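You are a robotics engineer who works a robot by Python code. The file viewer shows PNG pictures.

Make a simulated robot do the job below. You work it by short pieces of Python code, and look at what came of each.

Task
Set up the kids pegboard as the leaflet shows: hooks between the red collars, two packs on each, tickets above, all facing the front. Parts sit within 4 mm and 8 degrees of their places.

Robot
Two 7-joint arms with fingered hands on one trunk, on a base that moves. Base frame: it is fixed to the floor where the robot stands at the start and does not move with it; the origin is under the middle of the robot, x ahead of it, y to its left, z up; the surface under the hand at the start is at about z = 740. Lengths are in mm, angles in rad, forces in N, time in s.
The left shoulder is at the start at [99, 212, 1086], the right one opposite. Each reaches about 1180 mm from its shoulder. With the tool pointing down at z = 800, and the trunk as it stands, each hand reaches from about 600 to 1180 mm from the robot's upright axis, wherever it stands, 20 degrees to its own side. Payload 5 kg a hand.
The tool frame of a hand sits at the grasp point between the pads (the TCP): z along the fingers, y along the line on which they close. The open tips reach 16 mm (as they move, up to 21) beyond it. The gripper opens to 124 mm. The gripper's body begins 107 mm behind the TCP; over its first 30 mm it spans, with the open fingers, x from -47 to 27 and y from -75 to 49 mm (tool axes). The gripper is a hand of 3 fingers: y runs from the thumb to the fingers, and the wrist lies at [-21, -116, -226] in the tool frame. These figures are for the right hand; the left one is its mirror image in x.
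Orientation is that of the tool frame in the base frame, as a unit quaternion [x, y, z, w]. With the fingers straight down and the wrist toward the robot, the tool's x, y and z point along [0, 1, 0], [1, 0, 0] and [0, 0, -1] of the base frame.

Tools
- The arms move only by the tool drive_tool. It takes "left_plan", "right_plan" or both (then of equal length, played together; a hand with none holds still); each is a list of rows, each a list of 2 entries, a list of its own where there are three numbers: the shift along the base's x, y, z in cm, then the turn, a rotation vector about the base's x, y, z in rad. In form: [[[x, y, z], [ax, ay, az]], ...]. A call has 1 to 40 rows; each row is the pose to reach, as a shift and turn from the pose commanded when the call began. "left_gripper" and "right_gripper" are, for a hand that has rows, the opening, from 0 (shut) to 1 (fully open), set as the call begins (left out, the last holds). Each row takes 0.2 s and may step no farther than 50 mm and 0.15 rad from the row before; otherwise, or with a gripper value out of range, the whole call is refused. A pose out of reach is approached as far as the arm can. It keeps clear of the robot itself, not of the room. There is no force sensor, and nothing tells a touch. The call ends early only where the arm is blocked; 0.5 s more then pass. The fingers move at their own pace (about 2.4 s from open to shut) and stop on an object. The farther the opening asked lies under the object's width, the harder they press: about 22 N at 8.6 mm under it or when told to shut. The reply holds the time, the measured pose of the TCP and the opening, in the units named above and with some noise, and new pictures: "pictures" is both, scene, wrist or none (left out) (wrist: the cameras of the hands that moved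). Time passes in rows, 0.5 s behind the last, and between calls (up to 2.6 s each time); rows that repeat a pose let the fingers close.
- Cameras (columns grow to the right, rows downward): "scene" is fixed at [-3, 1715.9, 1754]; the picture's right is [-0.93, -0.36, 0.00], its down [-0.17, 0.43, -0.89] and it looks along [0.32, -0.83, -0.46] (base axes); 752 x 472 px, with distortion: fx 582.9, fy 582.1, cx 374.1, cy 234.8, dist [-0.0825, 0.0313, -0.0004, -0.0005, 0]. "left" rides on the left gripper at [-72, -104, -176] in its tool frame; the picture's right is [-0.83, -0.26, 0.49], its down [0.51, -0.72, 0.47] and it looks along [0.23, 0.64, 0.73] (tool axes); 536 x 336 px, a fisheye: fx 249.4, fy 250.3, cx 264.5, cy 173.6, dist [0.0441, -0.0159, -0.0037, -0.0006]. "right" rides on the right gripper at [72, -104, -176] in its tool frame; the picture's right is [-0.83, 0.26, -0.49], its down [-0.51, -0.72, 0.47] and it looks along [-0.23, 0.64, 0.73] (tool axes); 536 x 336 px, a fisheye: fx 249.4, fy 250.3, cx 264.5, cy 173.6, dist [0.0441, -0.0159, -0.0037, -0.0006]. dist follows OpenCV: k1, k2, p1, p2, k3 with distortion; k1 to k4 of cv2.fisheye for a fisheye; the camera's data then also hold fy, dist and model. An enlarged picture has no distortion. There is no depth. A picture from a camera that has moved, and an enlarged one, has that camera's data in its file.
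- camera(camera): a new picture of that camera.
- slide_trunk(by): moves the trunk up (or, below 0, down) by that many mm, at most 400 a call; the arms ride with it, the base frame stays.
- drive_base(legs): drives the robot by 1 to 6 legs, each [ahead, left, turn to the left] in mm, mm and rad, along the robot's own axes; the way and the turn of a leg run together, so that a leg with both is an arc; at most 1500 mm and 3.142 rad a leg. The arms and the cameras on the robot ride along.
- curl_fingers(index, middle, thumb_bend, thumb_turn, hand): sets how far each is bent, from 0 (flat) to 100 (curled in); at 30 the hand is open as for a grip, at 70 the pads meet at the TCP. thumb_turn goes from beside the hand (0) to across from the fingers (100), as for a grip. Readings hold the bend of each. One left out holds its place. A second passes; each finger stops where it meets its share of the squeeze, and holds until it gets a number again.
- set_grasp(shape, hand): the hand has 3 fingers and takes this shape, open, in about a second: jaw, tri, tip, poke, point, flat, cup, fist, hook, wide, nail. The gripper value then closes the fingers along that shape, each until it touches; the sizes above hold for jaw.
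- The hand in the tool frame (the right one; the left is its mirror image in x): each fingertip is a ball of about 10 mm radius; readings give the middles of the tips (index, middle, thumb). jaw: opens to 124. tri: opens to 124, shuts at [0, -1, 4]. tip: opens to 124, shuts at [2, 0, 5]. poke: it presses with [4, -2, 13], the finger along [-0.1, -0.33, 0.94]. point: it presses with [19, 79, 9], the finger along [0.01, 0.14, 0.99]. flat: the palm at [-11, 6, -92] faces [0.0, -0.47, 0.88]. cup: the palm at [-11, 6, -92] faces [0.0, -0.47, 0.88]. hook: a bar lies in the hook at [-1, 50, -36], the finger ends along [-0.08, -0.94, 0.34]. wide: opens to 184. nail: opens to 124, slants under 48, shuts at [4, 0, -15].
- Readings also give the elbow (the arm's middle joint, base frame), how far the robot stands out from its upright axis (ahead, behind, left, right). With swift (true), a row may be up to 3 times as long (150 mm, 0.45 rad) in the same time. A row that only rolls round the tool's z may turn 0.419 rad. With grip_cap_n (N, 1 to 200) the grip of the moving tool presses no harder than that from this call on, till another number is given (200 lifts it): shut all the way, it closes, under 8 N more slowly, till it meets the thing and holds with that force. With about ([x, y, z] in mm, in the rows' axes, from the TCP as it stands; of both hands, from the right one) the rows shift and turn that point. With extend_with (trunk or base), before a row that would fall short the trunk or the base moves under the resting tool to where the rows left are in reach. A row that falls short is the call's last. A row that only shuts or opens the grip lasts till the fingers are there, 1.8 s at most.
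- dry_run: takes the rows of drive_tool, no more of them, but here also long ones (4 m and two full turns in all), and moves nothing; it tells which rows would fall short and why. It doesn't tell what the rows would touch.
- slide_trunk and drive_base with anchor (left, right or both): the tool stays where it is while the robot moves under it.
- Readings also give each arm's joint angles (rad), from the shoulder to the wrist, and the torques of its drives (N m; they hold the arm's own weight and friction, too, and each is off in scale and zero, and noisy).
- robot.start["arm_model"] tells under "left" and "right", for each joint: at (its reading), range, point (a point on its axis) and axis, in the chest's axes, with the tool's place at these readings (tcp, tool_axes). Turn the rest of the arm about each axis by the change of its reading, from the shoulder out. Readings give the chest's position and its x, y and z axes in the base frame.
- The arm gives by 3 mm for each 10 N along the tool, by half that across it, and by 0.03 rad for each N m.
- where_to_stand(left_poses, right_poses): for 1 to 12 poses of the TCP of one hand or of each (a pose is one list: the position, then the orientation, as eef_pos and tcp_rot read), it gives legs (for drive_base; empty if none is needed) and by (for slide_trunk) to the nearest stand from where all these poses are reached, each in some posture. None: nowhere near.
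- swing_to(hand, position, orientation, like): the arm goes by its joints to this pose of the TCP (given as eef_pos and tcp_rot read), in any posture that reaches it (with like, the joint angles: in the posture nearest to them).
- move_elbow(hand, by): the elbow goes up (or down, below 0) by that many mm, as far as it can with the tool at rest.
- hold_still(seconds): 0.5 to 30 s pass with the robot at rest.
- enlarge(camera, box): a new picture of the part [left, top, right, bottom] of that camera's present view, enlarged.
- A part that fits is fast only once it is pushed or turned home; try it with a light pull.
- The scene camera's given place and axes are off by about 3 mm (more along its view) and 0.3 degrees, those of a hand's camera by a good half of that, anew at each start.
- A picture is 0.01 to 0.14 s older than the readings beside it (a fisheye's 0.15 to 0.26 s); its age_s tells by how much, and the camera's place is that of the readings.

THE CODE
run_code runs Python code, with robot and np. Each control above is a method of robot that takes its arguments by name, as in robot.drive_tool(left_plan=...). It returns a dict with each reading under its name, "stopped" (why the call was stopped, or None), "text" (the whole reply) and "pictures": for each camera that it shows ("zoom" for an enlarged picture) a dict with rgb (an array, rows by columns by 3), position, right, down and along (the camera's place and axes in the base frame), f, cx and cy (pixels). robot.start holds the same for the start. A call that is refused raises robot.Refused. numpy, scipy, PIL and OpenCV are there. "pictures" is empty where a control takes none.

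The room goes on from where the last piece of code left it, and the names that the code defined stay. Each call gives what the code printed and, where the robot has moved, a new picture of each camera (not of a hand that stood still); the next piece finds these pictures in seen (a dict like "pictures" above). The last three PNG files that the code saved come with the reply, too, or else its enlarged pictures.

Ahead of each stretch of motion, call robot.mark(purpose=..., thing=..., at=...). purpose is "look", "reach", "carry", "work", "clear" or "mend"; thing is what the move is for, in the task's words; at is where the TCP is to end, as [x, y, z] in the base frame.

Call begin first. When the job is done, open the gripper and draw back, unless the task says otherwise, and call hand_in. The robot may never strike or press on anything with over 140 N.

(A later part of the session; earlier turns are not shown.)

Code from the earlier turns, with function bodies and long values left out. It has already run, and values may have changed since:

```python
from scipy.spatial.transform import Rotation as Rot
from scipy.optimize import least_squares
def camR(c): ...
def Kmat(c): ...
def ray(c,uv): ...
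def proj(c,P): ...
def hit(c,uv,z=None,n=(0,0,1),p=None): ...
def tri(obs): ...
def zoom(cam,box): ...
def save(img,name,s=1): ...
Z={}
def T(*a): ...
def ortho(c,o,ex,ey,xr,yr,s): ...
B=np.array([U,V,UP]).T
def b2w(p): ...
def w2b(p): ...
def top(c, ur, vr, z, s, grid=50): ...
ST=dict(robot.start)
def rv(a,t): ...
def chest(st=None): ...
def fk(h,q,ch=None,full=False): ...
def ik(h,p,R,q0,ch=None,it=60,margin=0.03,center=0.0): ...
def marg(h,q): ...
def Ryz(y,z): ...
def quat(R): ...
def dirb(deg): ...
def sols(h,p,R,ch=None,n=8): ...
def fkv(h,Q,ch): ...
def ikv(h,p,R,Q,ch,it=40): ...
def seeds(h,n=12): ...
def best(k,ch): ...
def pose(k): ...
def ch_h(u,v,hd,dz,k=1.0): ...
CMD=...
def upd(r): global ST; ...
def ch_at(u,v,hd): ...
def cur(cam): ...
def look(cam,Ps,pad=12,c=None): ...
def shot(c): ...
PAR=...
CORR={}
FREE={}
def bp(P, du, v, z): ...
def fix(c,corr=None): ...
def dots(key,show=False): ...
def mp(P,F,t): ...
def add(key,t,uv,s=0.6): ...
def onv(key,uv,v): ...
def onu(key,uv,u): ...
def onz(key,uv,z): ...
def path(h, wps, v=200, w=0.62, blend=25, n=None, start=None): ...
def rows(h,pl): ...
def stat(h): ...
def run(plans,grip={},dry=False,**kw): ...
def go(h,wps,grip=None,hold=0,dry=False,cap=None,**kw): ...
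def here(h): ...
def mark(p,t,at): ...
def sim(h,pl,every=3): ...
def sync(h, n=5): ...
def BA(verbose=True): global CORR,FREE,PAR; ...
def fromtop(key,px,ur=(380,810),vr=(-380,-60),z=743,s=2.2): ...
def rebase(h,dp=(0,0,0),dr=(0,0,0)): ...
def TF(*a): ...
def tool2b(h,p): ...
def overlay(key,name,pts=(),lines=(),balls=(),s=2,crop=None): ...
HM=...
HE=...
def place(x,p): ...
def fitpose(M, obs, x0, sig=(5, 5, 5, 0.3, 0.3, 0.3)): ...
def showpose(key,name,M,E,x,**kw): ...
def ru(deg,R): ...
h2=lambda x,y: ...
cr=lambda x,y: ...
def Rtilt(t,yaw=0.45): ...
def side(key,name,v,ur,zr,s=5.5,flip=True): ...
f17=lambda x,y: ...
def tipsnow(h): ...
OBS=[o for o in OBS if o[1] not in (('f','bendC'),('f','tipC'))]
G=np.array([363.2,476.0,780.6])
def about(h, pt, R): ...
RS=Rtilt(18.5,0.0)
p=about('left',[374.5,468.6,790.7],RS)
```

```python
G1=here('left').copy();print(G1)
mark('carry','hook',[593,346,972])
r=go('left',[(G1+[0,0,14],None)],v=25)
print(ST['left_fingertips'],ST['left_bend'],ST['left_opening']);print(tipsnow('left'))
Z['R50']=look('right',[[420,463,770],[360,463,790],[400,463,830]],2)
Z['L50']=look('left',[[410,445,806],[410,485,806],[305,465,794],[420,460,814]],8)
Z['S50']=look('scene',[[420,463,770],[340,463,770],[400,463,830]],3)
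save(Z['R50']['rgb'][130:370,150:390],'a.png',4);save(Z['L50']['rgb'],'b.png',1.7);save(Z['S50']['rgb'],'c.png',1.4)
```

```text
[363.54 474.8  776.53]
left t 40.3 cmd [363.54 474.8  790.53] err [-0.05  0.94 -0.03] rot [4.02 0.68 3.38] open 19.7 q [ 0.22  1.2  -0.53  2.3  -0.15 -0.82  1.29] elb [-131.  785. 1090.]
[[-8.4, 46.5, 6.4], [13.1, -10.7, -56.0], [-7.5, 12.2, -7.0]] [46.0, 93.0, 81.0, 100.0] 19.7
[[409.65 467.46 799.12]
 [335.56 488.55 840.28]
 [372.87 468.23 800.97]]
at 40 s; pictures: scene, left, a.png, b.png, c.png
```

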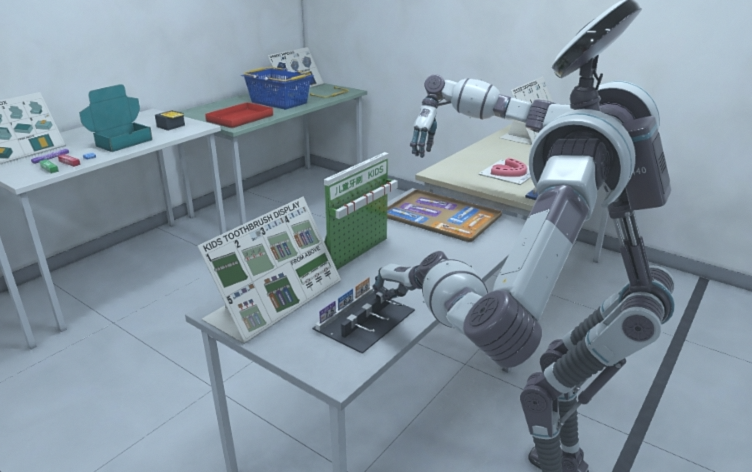

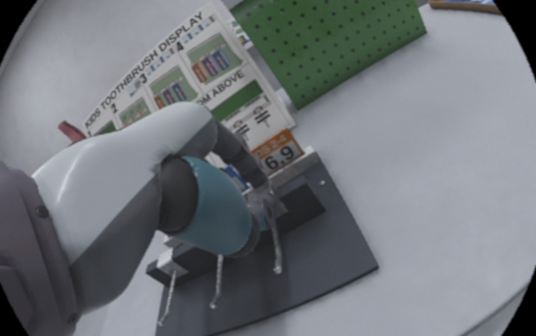

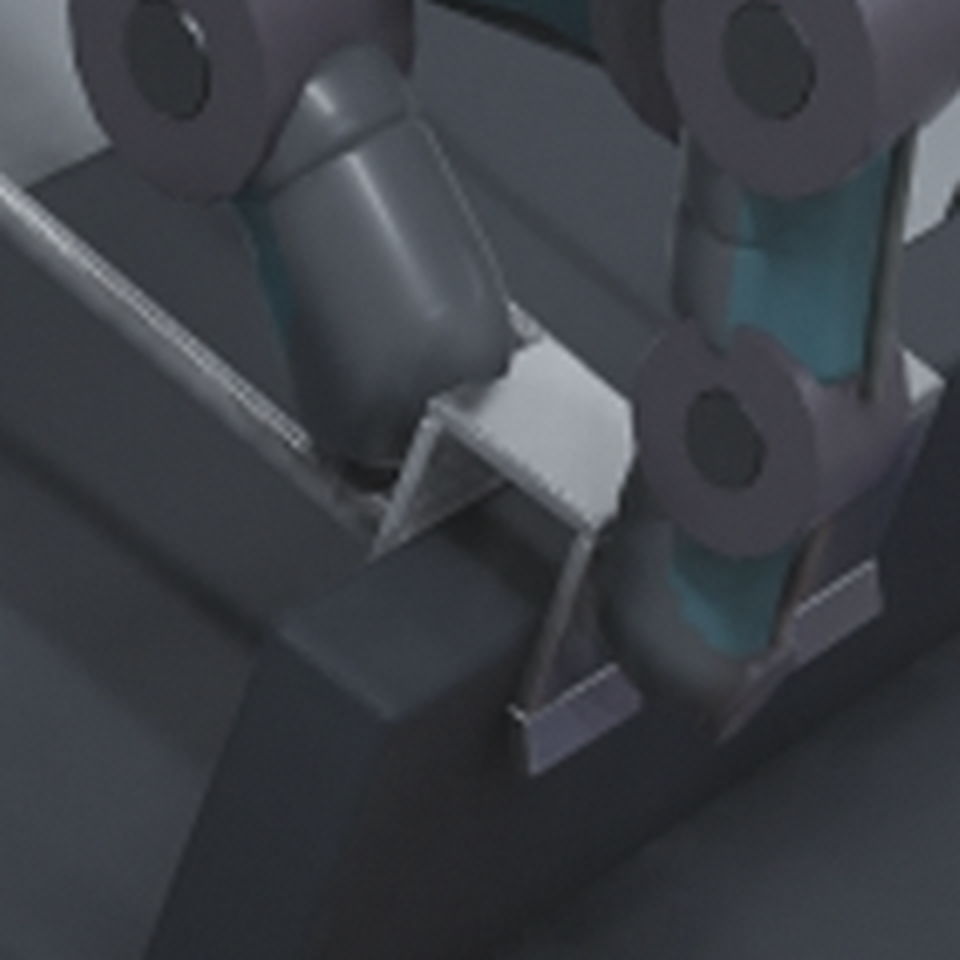

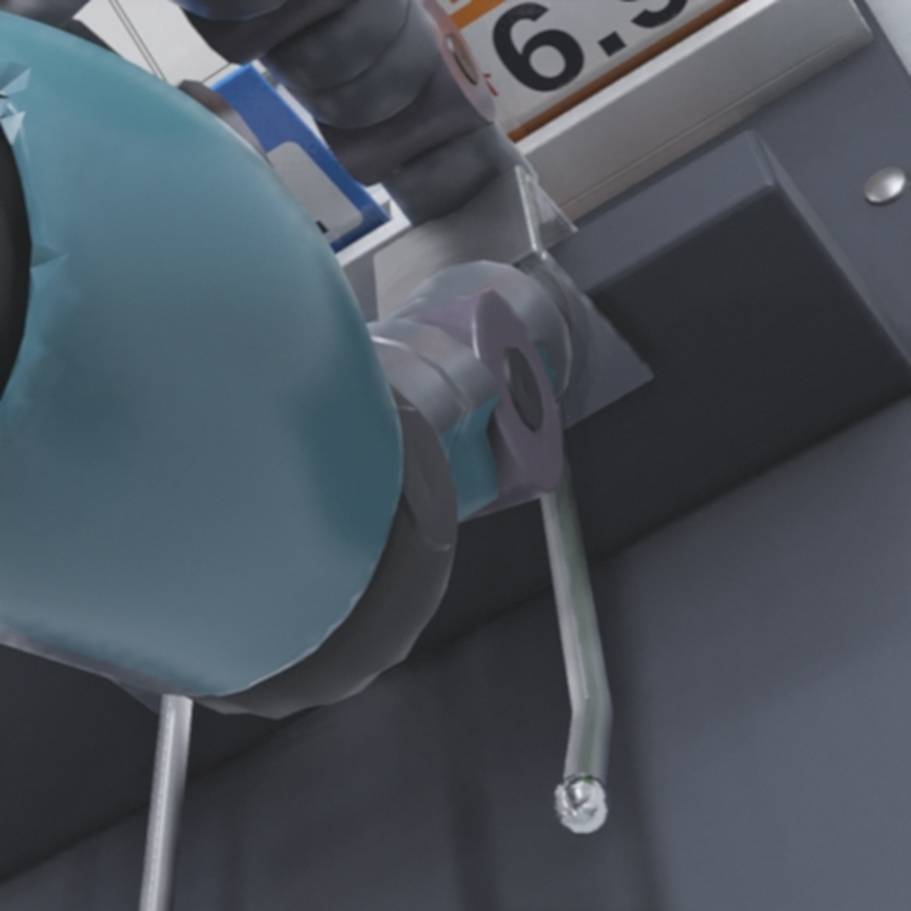

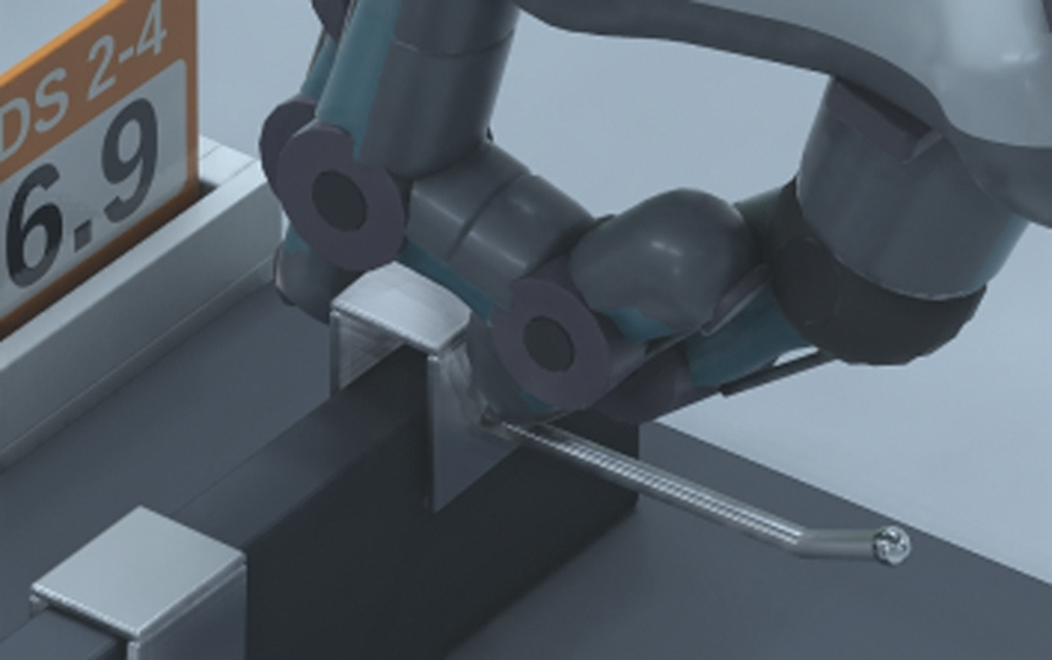

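```python
r=go('left',[(G1+[0,0,42],None)],v=35)
print(ST['left_fingertips'],ST['left_bend'],ST['left_opening']);print(tipsnow('left'))
Z['R51']=look('right',[[420,463,800],[360,463,810],[400,463,850]],2)
Z['L51']=look('left',[[410,445,834],[410,485,834],[305,465,822],[420,460,842]],8)
Z['S51']=look('scene',[[420,463,790],[320,463,800],[400,463,850]],3)
save(Z['R51']['rgb'],'a.png',2);save(Z['L51']['rgb'],'b.png',2);save(Z['S51']['rgb'],'c.png',2)
```

```text
left t 42.1 cmd [363.54 474.8  818.53] err [-0.63  0.77  0.07] rot [4.02 0.68 3.38] open 19.7 q [ 0.24  1.24 -0.53  2.34 -0.11 -0.85  1.3 ] elb [-125.  790. 1114.]
[[-7.5, 44.5, 6.5], [14.5, -12.3, -52.6], [-5.3, 10.4, -5.9]] [47.0, 92.0, 80.0, 100.0] 19.7
[[407.2  468.19 826.5 ]
 [334.54 489.79 864.66]
 [370.92 470.26 827.47]]
at 42 s; pictures: scene, left, a.png, b.png, c.png
```

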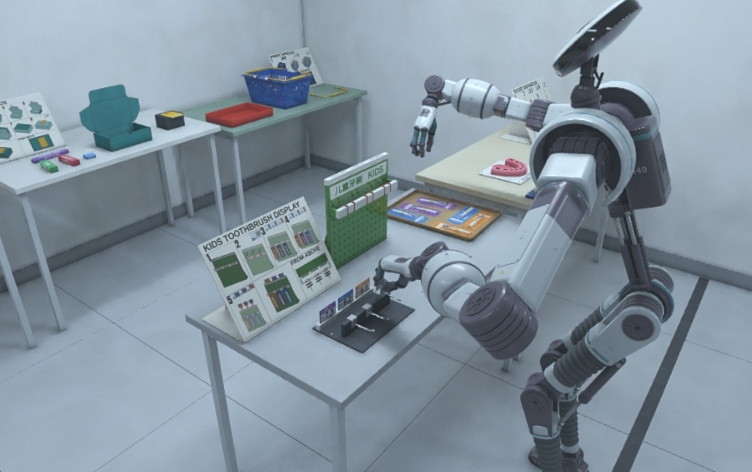

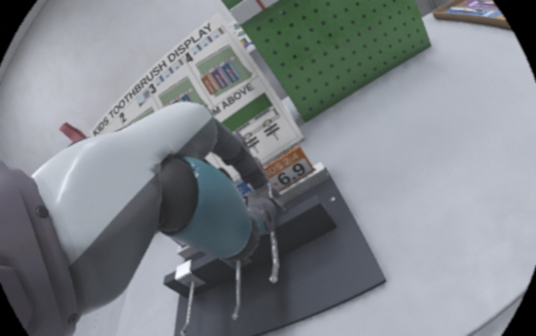

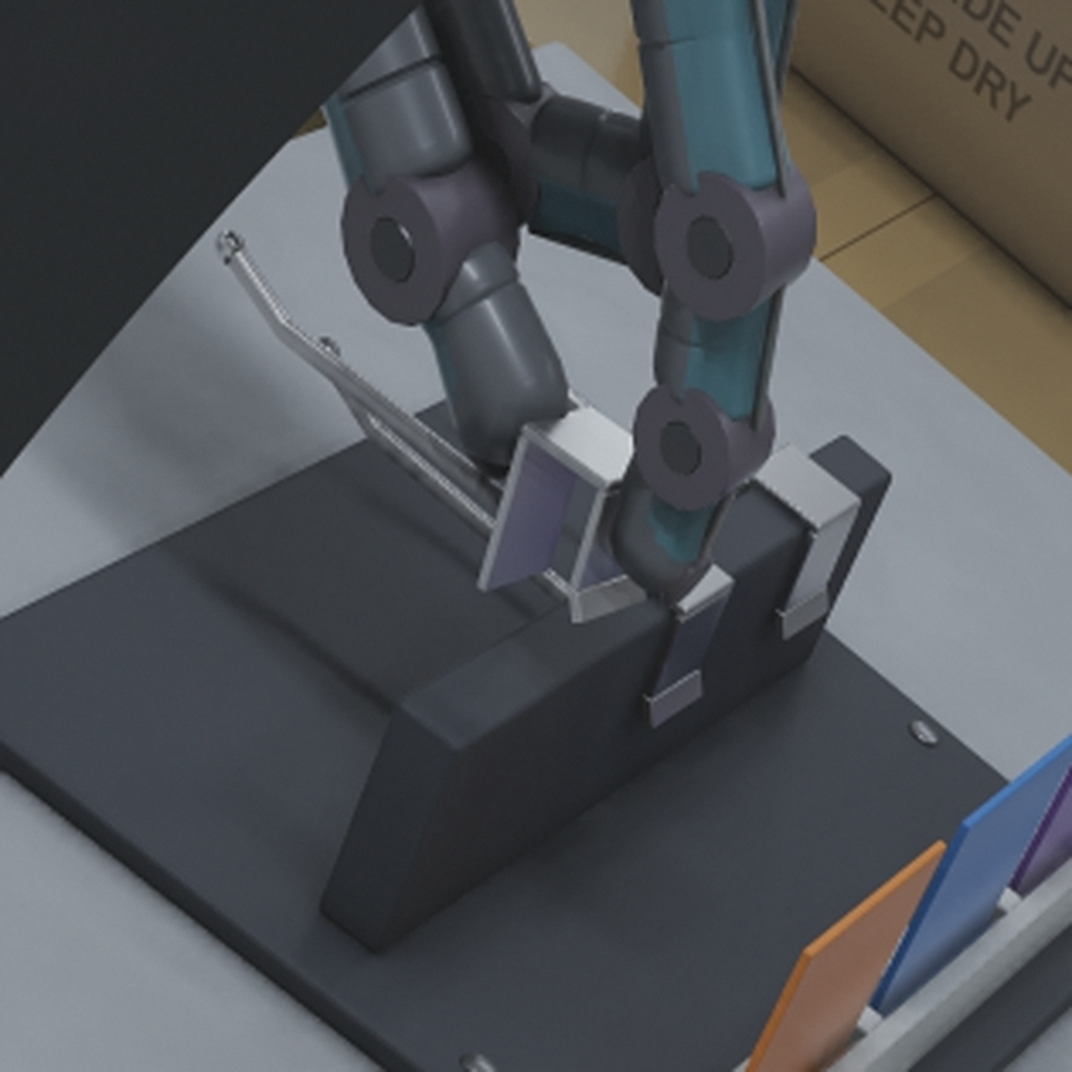

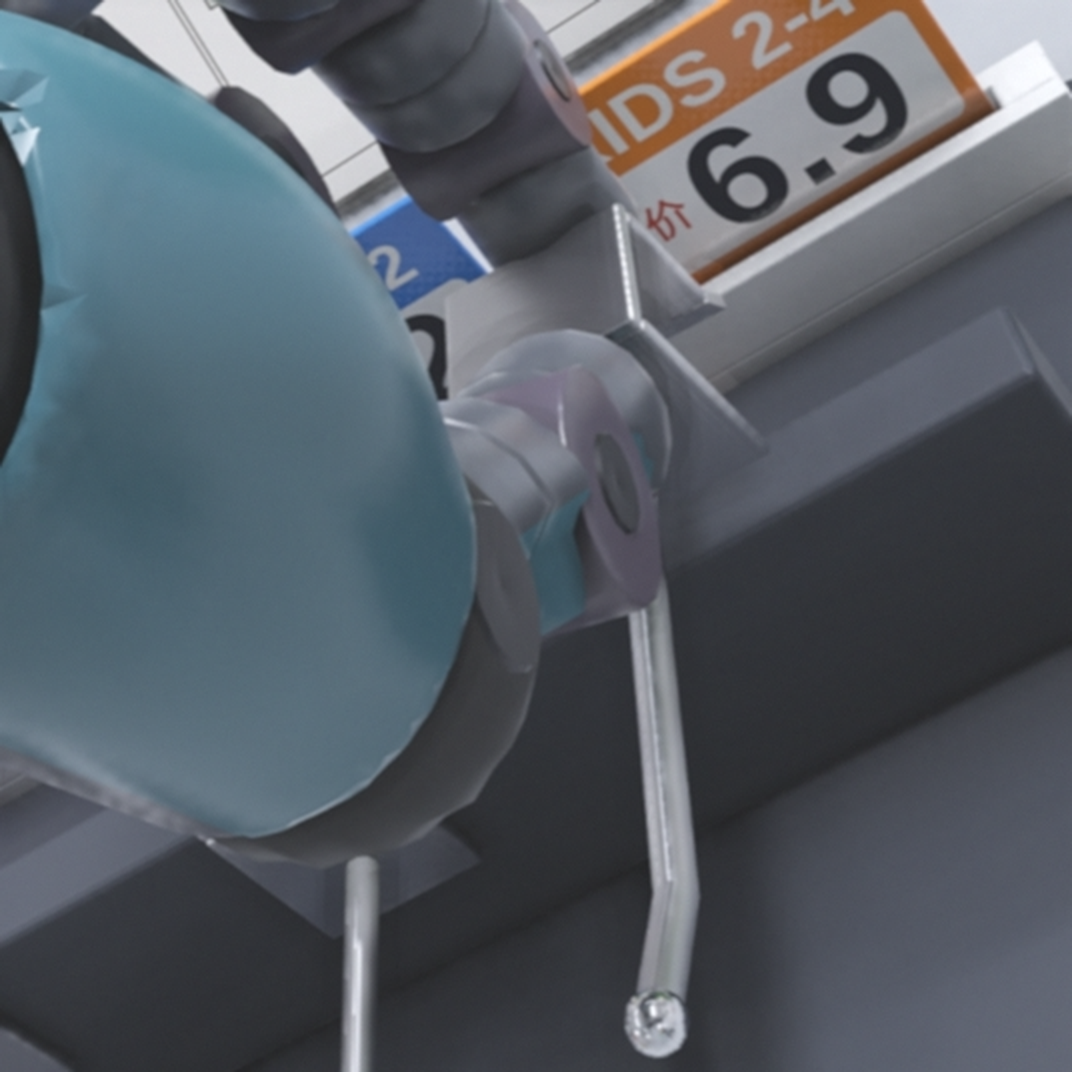

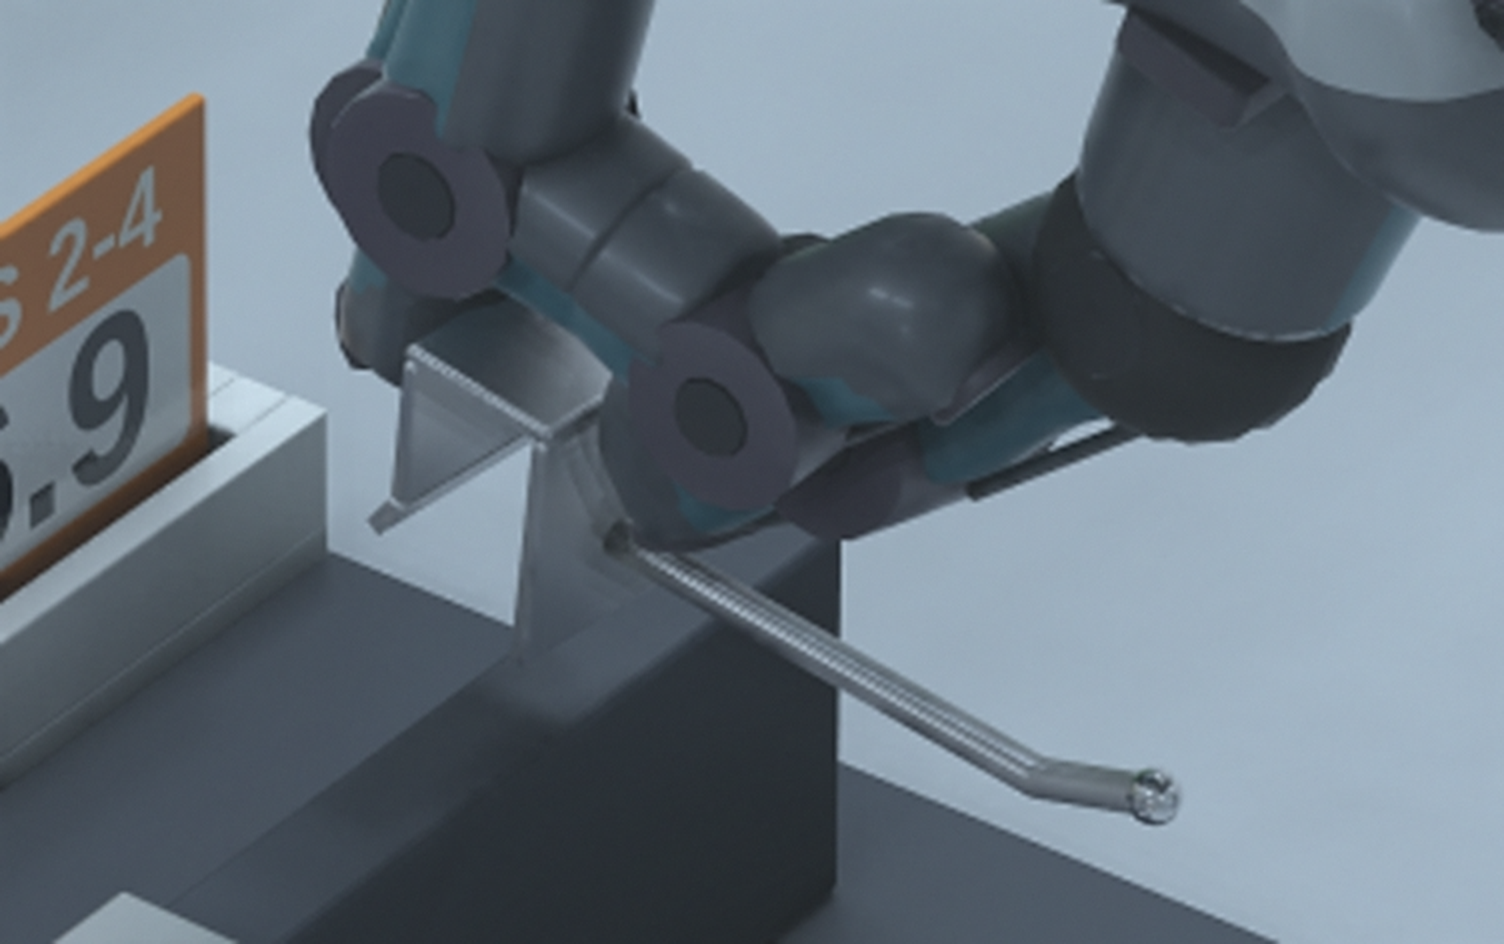

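```python
def O(key,lst,f=h2): return [(key,n,f(*uv)) for n,uv in lst]
xh=fitpose(HM,O('R51',[('tfr',(525,428)),('tbr',(606,487)),('fbr',(478,586)),('lr',(577,621)),('tip',(229,245)),('bend',(284,329))])+O('L51',[('tfr',(638,319)),('tbr',(620,205)),('tbl',(447,297)),('fbr',(768,450)),('bend',(674,888)),('tip',(656,1023))])+O('S51',[('tbl',(408,350)),('tfl',(548,436)),('ll',(372,526)),('root',(620,541)),('bend',(1037,778)),('tip',(1156,797))]),[381,468,814,0,0,0],sig=(5,10,5,.1,.1,.1))
showpose('S51','a.png',HM,HE,xh);showpose('R51','b.png',HM,HE,xh,s=4,crop=(200,170,380,340))
print(PAR)
```

```text
pos [383.04 469.17 812.91] rot deg [-0.41 -5.49 -5.2 ] sd [0.19 0.3  0.19] [0.83 0.28 0.34] res [0.63 0.06 0.43 0.99 0.53 0.4  0.58 0.29 0.18 0.61 0.21 0.68 0.14 0.16 0.64 1.17 0.44 0.4 ]
{'uf': np.float64(654.6502401187367), 'v0': np.float64(376.0143883290818), 'z0': np.float64(985.2804623632032), 'yaw': np.float64(0.007049104462168706), 'pv': np.float64(25.004065396499893), 'pz': np.float64(24.995600505009147), 'ur': np.float64(-35.91067807501312), 'zr': np.float64(987.6683161191801), 'vc': np.float64(238.14189336944284), 'cs': np.float64(16.67828285327854), 'ct': np.float64(1.5), 'hw': np.float64(6.7618777080941666), 'us': np.float64(7.009221627856864), 'zs': np.float64(1077.9546865484795), 'sl': np.float64(36.1391169037141), 'sw': np.float64(7.818974264572244)}
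at 42 s; pictures: a.png, b.png
```

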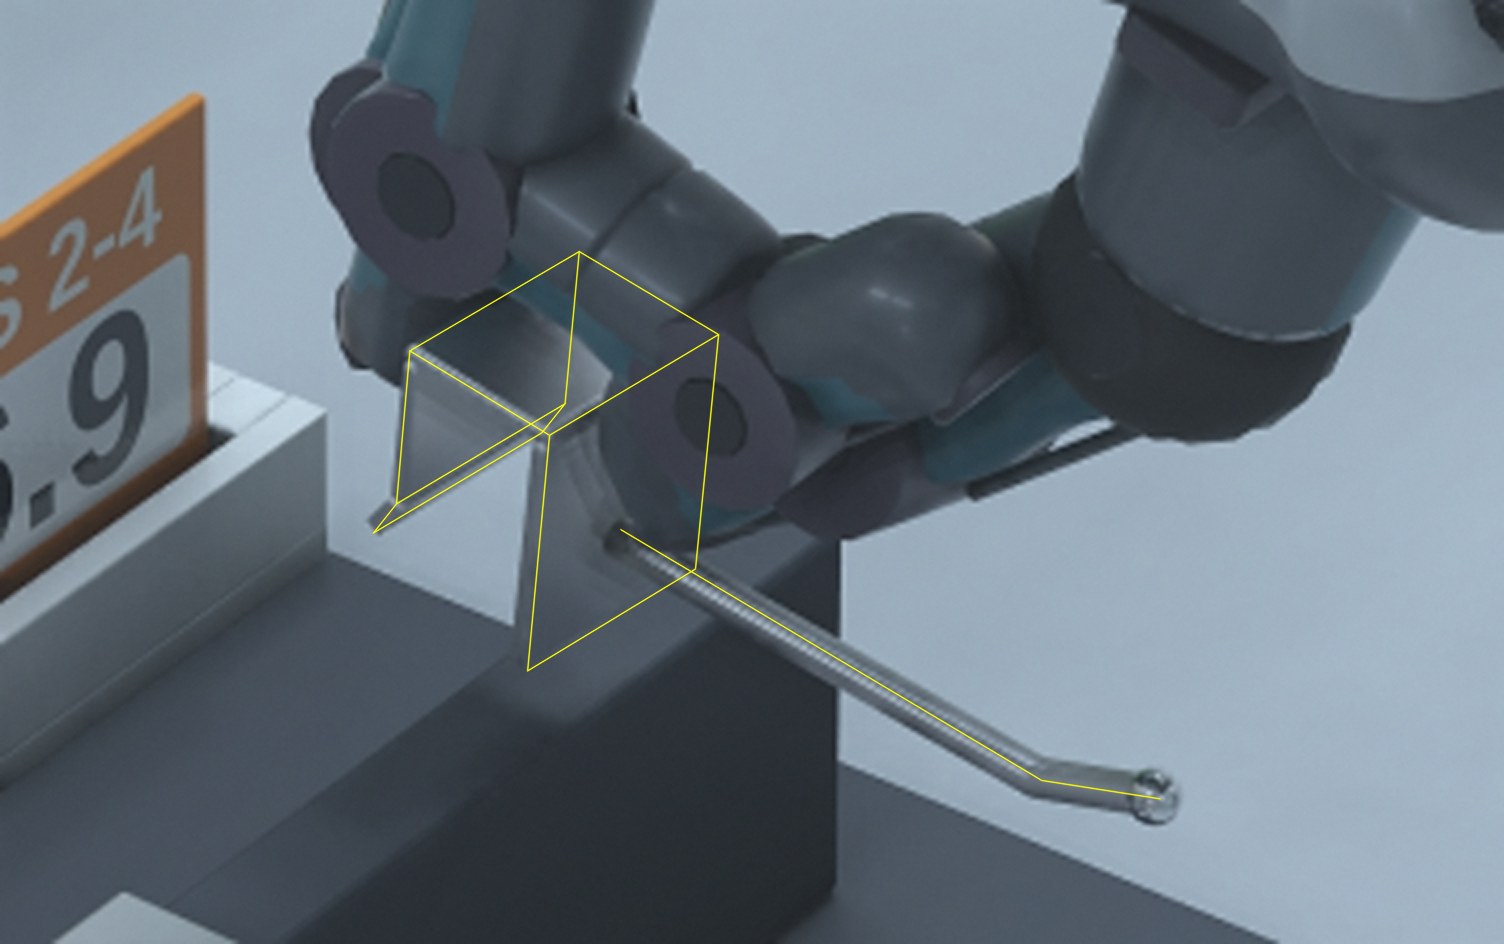

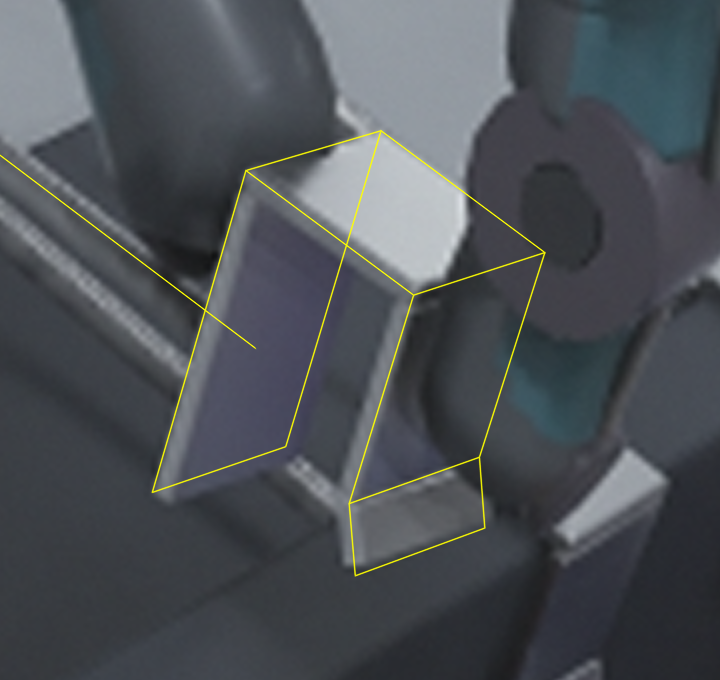

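```python
def aim(h,x,xt):
    # TCP pose (board position, base rotation) that brings a held thing from pose x to pose xt
    D=Rot.from_rotvec(xt[3:])*Rot.from_rotvec(x[3:]).inv()
    p=np.array(xt[:3])+D.apply(here(h)-x[:3]);return p,B@D.as_matrix()@B.T@CMD[h][1]
def seat(k,du=0,dz=0):
    p=bp(PAR,PAR['ur']-9.2+du,PAR['vc']+100*(1-k),PAR['zr']-1.8+2-17.5+dz);return np.r_[p,0,0,PAR['yaw']]
print(seat(0))
p,R=aim('left',xh,seat(0,-2.5,38));print(p)
pl=path('left',[(here('left')+[30,-15,70],CMD['left'][1]),(p+[-60,20,8],R),(p,R)],v=210,blend=45)
sim('left',pl);r=run({'left':pl},dry=True)
```

```text
[608.83 337.82 970.37   0.     0.     0.01]
[ 587.    341.49 1015.88]
0 [370. 471. 833.] [ 0.27  1.25 -0.53  2.36 -0.06 -0.87  1.28] e0 m0.15 [-119.  794. 1114.] [ 189.  493. 1010.]
3 [431. 432. 925.] [ 0.62  1.11 -0.57  2.41  0.26 -1.15  1.04] e0 m0.11 [ -46.  772. 1067.] [ 254.  448. 1107.]
6 [510. 377. 999.] [ 0.97  0.83 -0.65  2.3   0.39 -1.5   0.91] e0 m0.21 [  88.  703. 1017.] [ 342.  383. 1190.]
9 [ 587.  341. 1016.] [ 1.13  0.67 -0.71  2.11  0.37 -1.55  0.86] e0 m0.40 [ 166.  648. 1013.] [ 422.  345. 1210.]
10 rows: every row is in reach
left fingertips at the last pose, as now bent (base frame): [[701.0, 147.0, 1020.0], [638.0, 181.0, 1064.0], [668.0, 156.0, 1024.0]]
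at 42 s; pictures: scene
```

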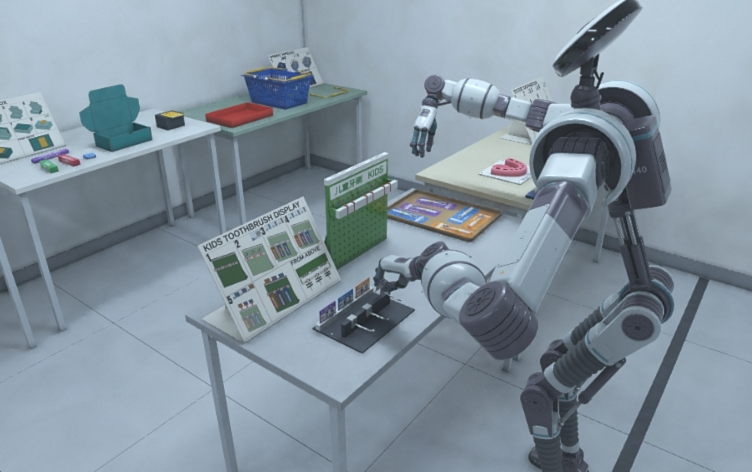

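```python
pl=path('left',[(here('left')+[30,-15,70],CMD['left'][1]),(p+[-60,20,8],R),(p,R)],v=170,blend=45)
mark('carry','hook',p-[0,0,38])
r=run({'left':pl})
print(ST['left_fingertips'],ST['left_bend'],ST['left_opening']);print(tipsnow('left'))
def railshots(n,k):
    v=238+100*(1-k)
    Z['R%d'%n]=look('right',[[655,v,1000],[590,v,960],[640,v,1060],[600,v-30,985]],3)
    Z['L%d'%n]=look('left',[[630,v-45,985],[630,v+25,1030],[535,v,1010],[610,v-45,955]],8)
    Z['S%d'%n]=look('scene',[[655,v+30,985],[535,v,1010],[620,v,1050],[610,v+30,955],[610,v-30,985]],2)
    save(Z['R%d'%n]['rgb'],'a.png',2);save(Z['L%d'%n]['rgb'],'b.png',2);save(Z['S%d'%n]['rgb'],'c.png',2)
railshots(52,0)
```

```text
left t 45.0 cmd [ 587.    341.49 1015.88] err [-0.   -0.53 -0.88] rot [-0.05 -4.83 -3.94] open 19.6 q [ 1.13  0.67 -0.7   2.11  0.37 -1.54  0.85] elb [ 163.  647. 1009.]
[[-7.5, 44.5, 6.5], [14.5, -12.3, -52.6], [-5.3, 10.4, -5.9]] [47.0, 92.0, 80.0, 100.0] 19.6
[[ 632.31  337.62 1018.84]
 [ 561.72  352.62 1063.51]
 [ 596.23  336.41 1023.08]]
at 45 s; pictures: scene, left, a.png, b.png, c.png
```

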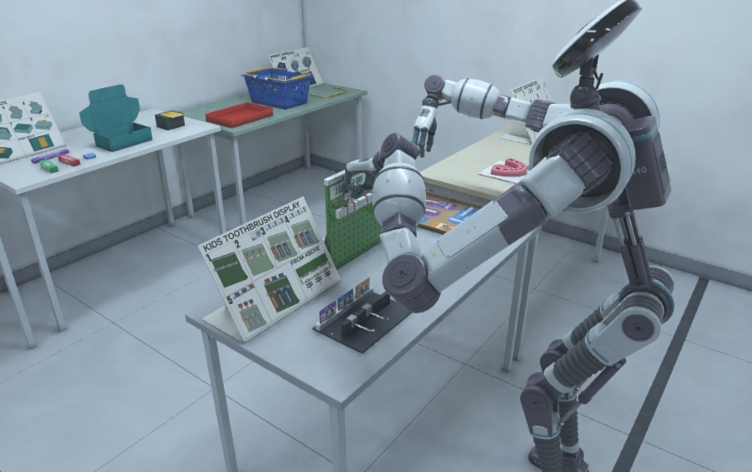

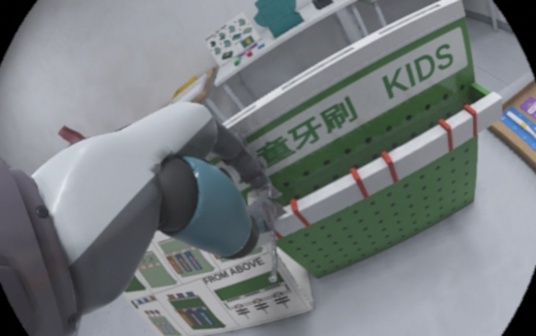

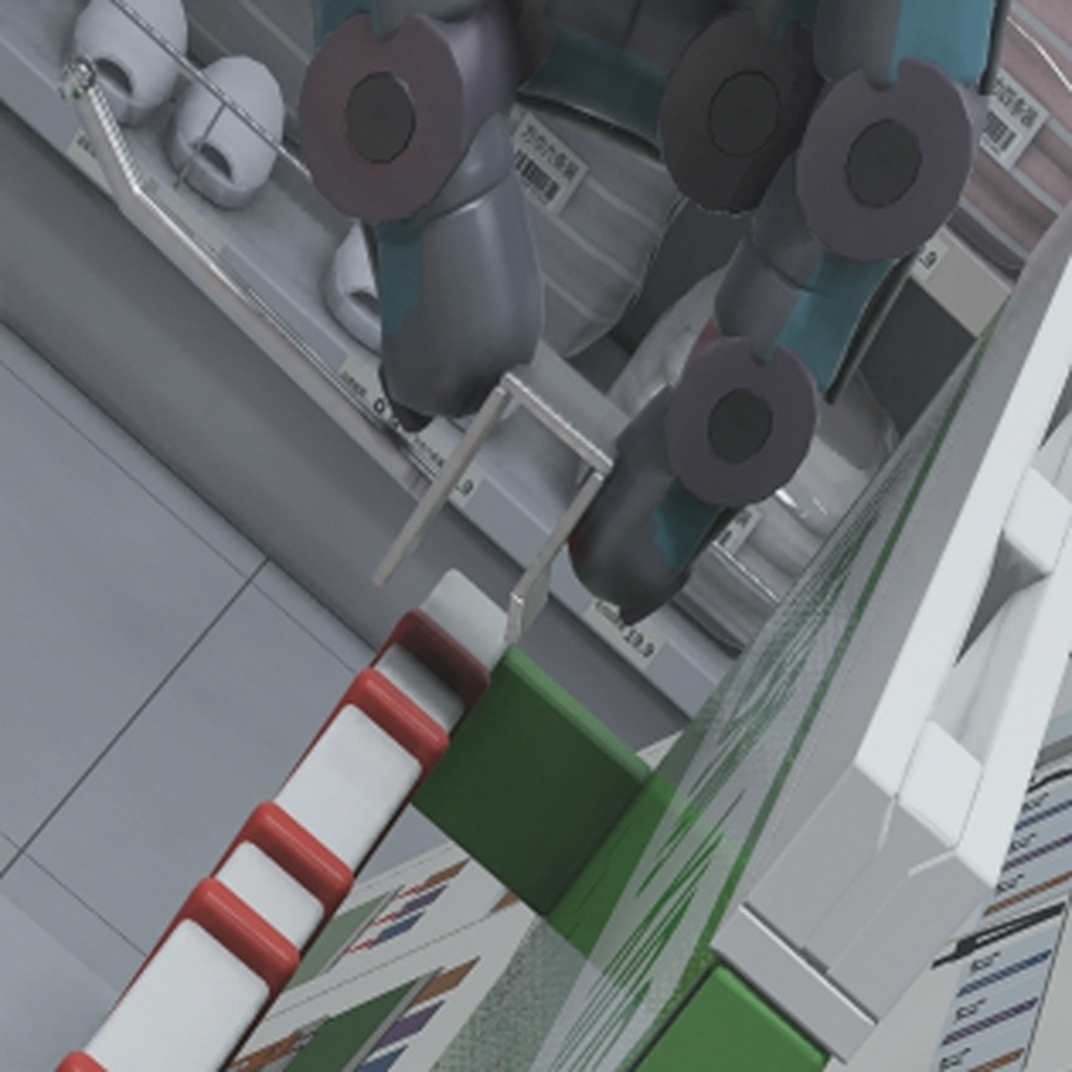

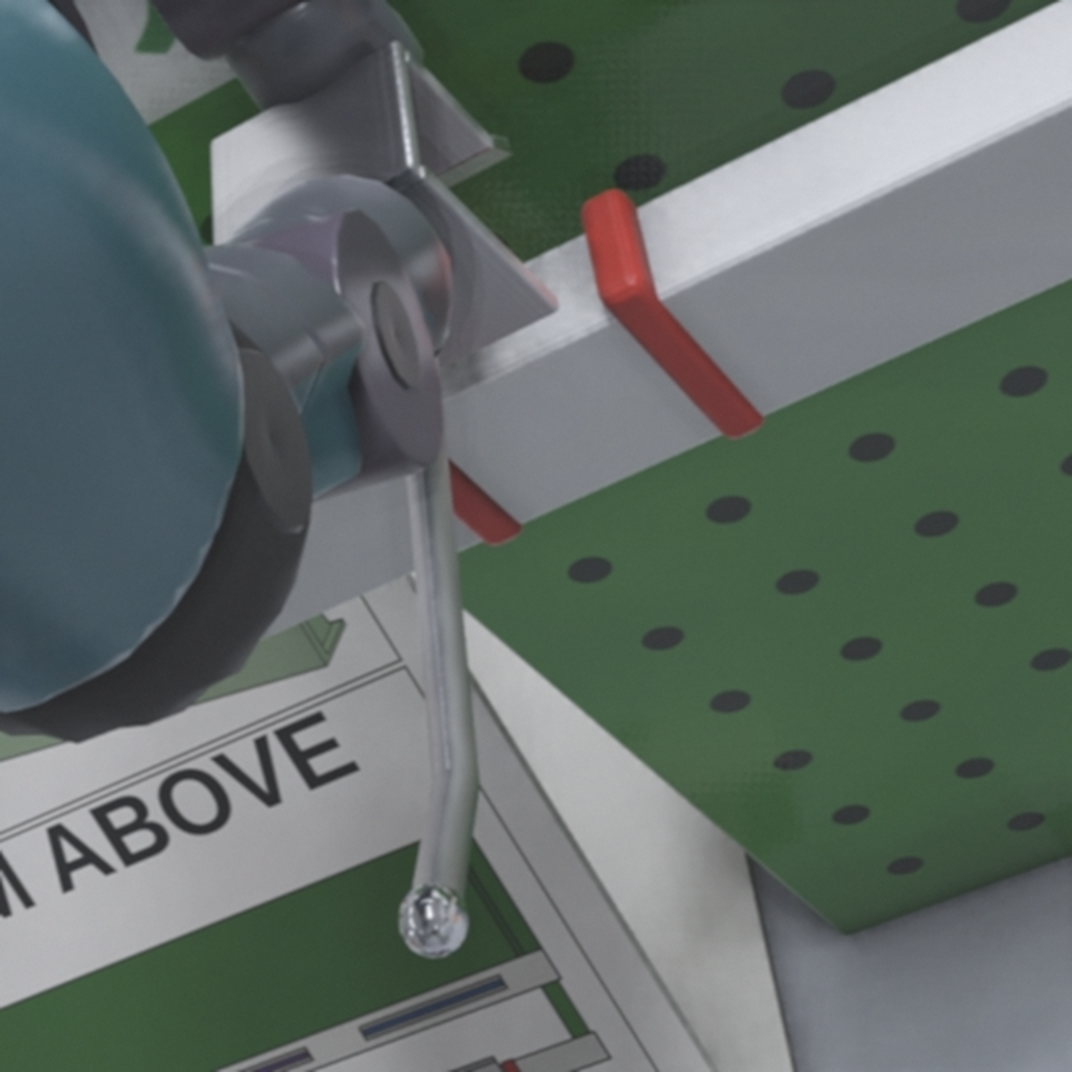

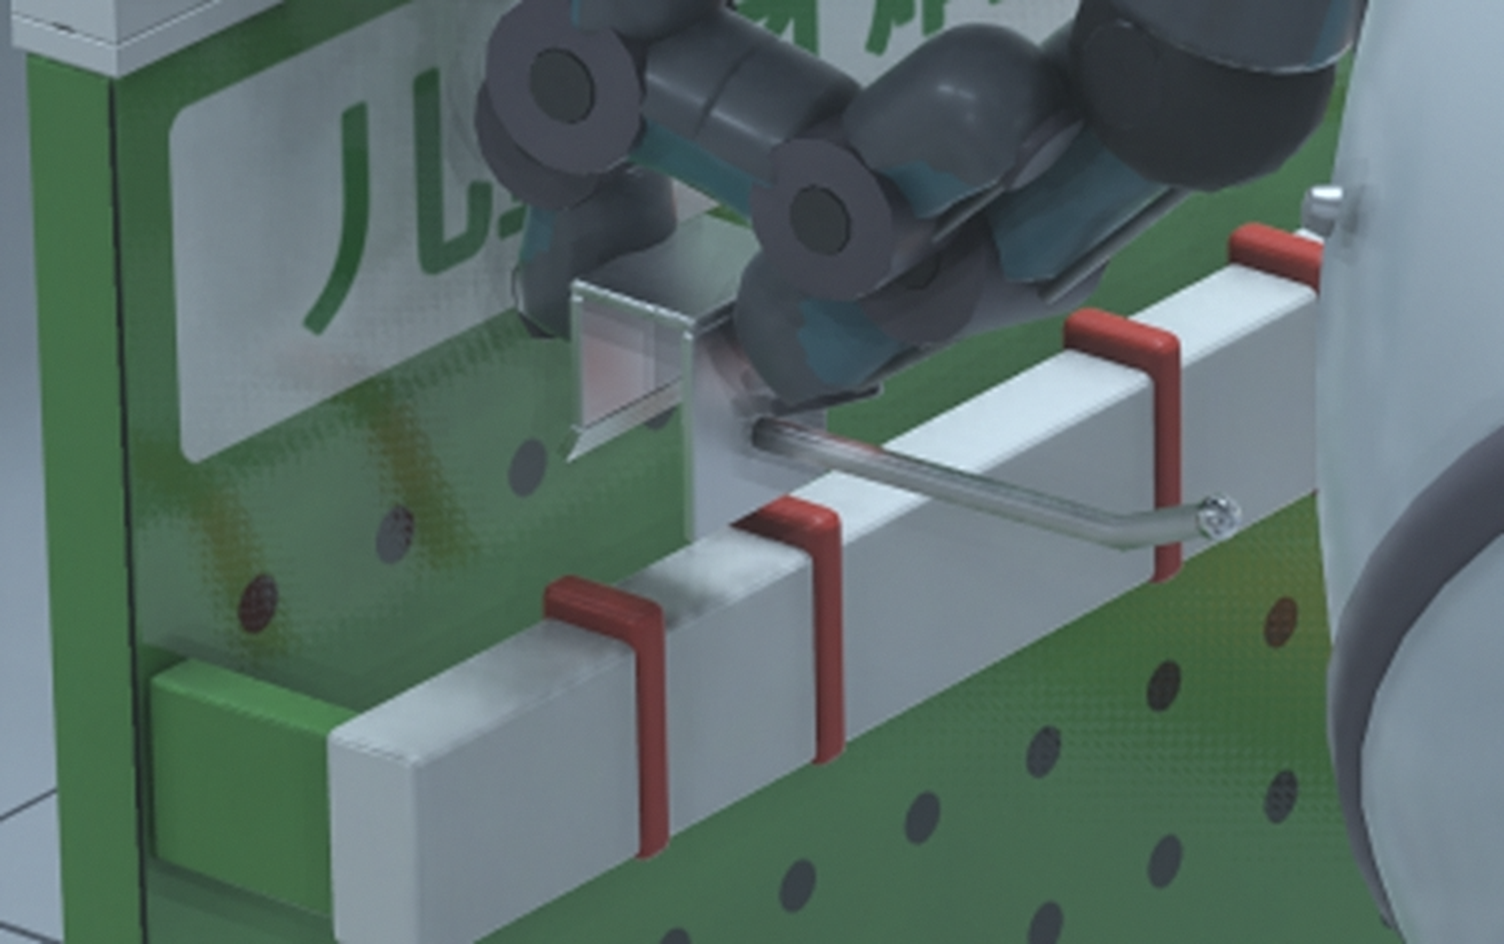

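```python
def refine(keys,extra=(),usedots=True):
    # correct one shot's camera pose against the known board, which stays fixed
    keys=[keys] if isinstance(keys,str) else keys;c0=Z[keys[0]];sk=shot(c0)
    for it in range(2 if usedots else 1):
        ob=[(k,t,np.array(uv,float),0.6) for k,t,uv in extra]
        if usedots:
            for k in keys: ob+=dots(k)
        X=b2w([mp(PAR,FREE,o[1]) for o in ob]);R=camR(c0);dc=np.array([ray(Z[o[0]],o[2])@R.T for o in ob]);sg=np.array([o[3] for o in ob])
        def res(x,parts=False):
            d=CORR[c0['cam']]+x;dw=dc@(Rot.from_rotvec(d[:3]).as_matrix()@R);Y=X-(c0['position']+R.T@d[3:]);e=Y-dw*(Y*dw).sum(1)[:,None]
            return np.linalg.norm(e,axis=1) if parts else np.r_[(e/sg[:,None]).ravel(),x/np.array([.0025]*3+[.9]*3)]
        s=least_squares(res,np.zeros(6),loss='soft_l1',x_scale=[.002]*3+[1]*3);CORR[sk]=s.x
    e=res(s.x,True);print(keys,len(ob),'corr',s.x[:3]*1000,s.x[3:],'rms %.2f'%np.sqrt((e**2).mean()),e[:len(extra)])
    return ob
ob=refine('L52',[('L52',('col',1,-1),h2(628,293)),('L52',('col',1,1),h2(607,197))]);OBS+=ob
ob=refine('R52',[('R52',('col',0,-1),h2(408,614)),('R52',('col',0,1),h2(486,674)),('R52',('col',1,-1),h2(366,675)),('R52',('col',1,1),h2(444,737)),('R52',('col',2,-1),h2(265,808)),('R52',('col',2,1),h2(348,877)),('R52',('col',3,-1),h2(208,886)),('R52',('col',3,1),h2(294,956)),('R52',('top',-1,-1),h2(858,763))],usedots=False);OBS+=ob
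xh=fitpose(HM,O('R52',[('tfr',(507,373)),('tbr',(614,464)),('fbr',(372,579)),('lr',(517,642)),('tip',(78,78)),('bend',(133,203))])+O('L52',[('tfr',(421,170)),('tbr',(399,43)),('tbl',(212,140)),('fbr',(557,303)),('bend',(455,778)),('tip',(433,922))])+O('S52',[('tbl',(573,283)),('tfl',(694,322)),('ll',(566,457)),('root',(765,434)),('bend',(1120,533)),('tip',(1219,515))]),seat(0,-2.5,38),sig=(5,10,5,.1,.1,.1))
print(xh-seat(0))
def railbox(k): 
    v=PAR['vc']+100*(1-k);return [[bp(PAR,PAR['ur']+a,v+b,PAR['zr']-1.8) for a,b in [(-6.7,-14),(6.7,-14),(6.7,14),(-6.7,14),(-6.7,-14)]]]
overlay('R52','a.png',lines=[[place(xh,HM[n]) for n in l] for l in HE]+railbox(0),s=4,crop=(130,160,340,400))
overlay('S52','b.png',lines=[[place(xh,HM[n]) for n in l] for l in HE]+railbox(0)+[[place(seat(0),HM[n]) for n in l] for l in HE[:3]],s=3,crop=(220,90,640,460))
```

```text
['L52'] 14 corr [ 2.68 -1.54 -0.02] [ 0.18  1.22 -0.02] rms 0.23 [0.54 0.59]
['R52'] 9 corr [ 2.57  0.42 -0.35] [-0.58  0.13  0.13] rms 0.44 [0.91 0.2  0.42 0.18 0.08 0.33 0.3  0.47 0.46]
pos [ 605.06  338.83 1007.11] rot deg [ 1.92 -0.59 -0.11] sd [0.23 0.38 0.23] [1.16 0.35 0.42] res [0.75 0.66 0.97 0.48 0.59 1.08 0.66 0.5  0.56 1.44 0.47 0.25 1.38 1.33 1.09 0.51 2.46 2.64]
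[-3.77  1.01 36.74  0.03 -0.01 -0.01]
at 45 s; pictures: a.png, b.png
```

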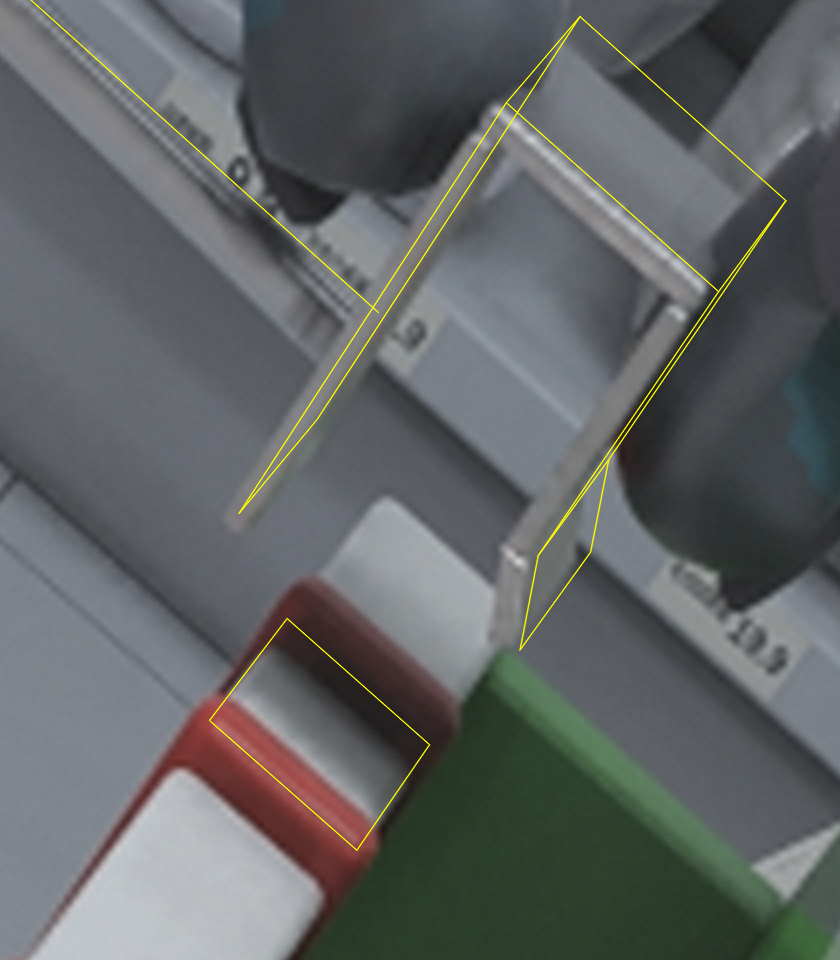

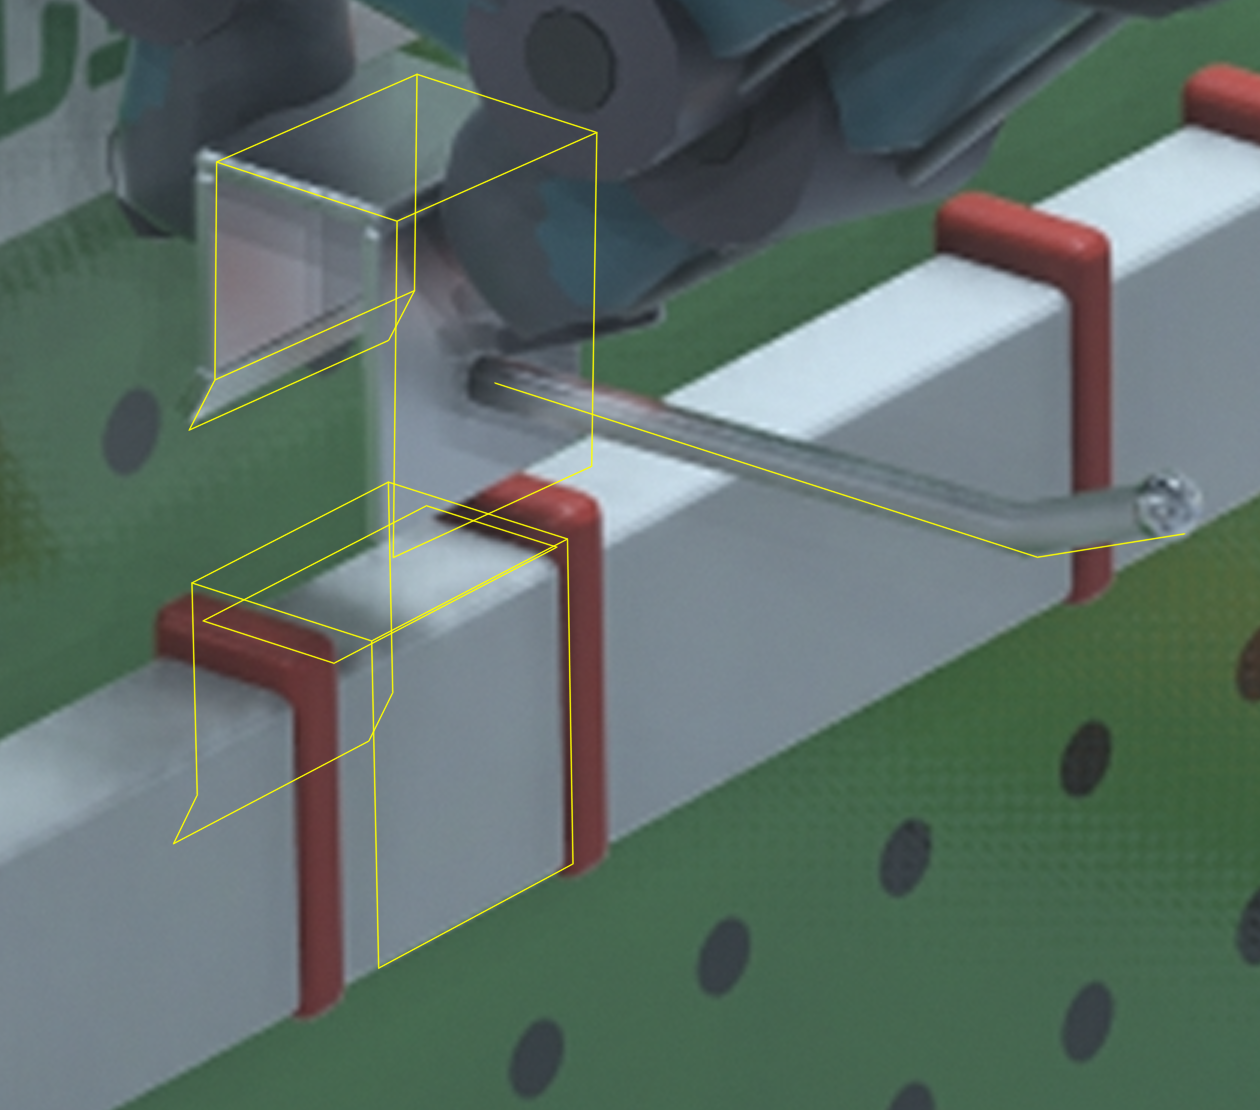

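```python
r=upd(robot.hold_still(seconds=0.5));stat('left');print(ST['left_fingertips'])
railshots(53,0)
```

```text
left t 45.5 cmd [ 587.    341.49 1015.88] err [-0.   -0.53 -0.78] rot [  0.9  -10.54  -2.65] open 19.6 q [ 1.12  0.67 -0.7   2.12  0.36 -1.54  0.85] elb [ 165.  645. 1011.]
[[-7.5, 44.5, 6.5], [14.5, -12.3, -52.6], [-5.3, 10.4, -5.9]]
at 45 s; pictures: scene, a.png, b.png, c.png
```

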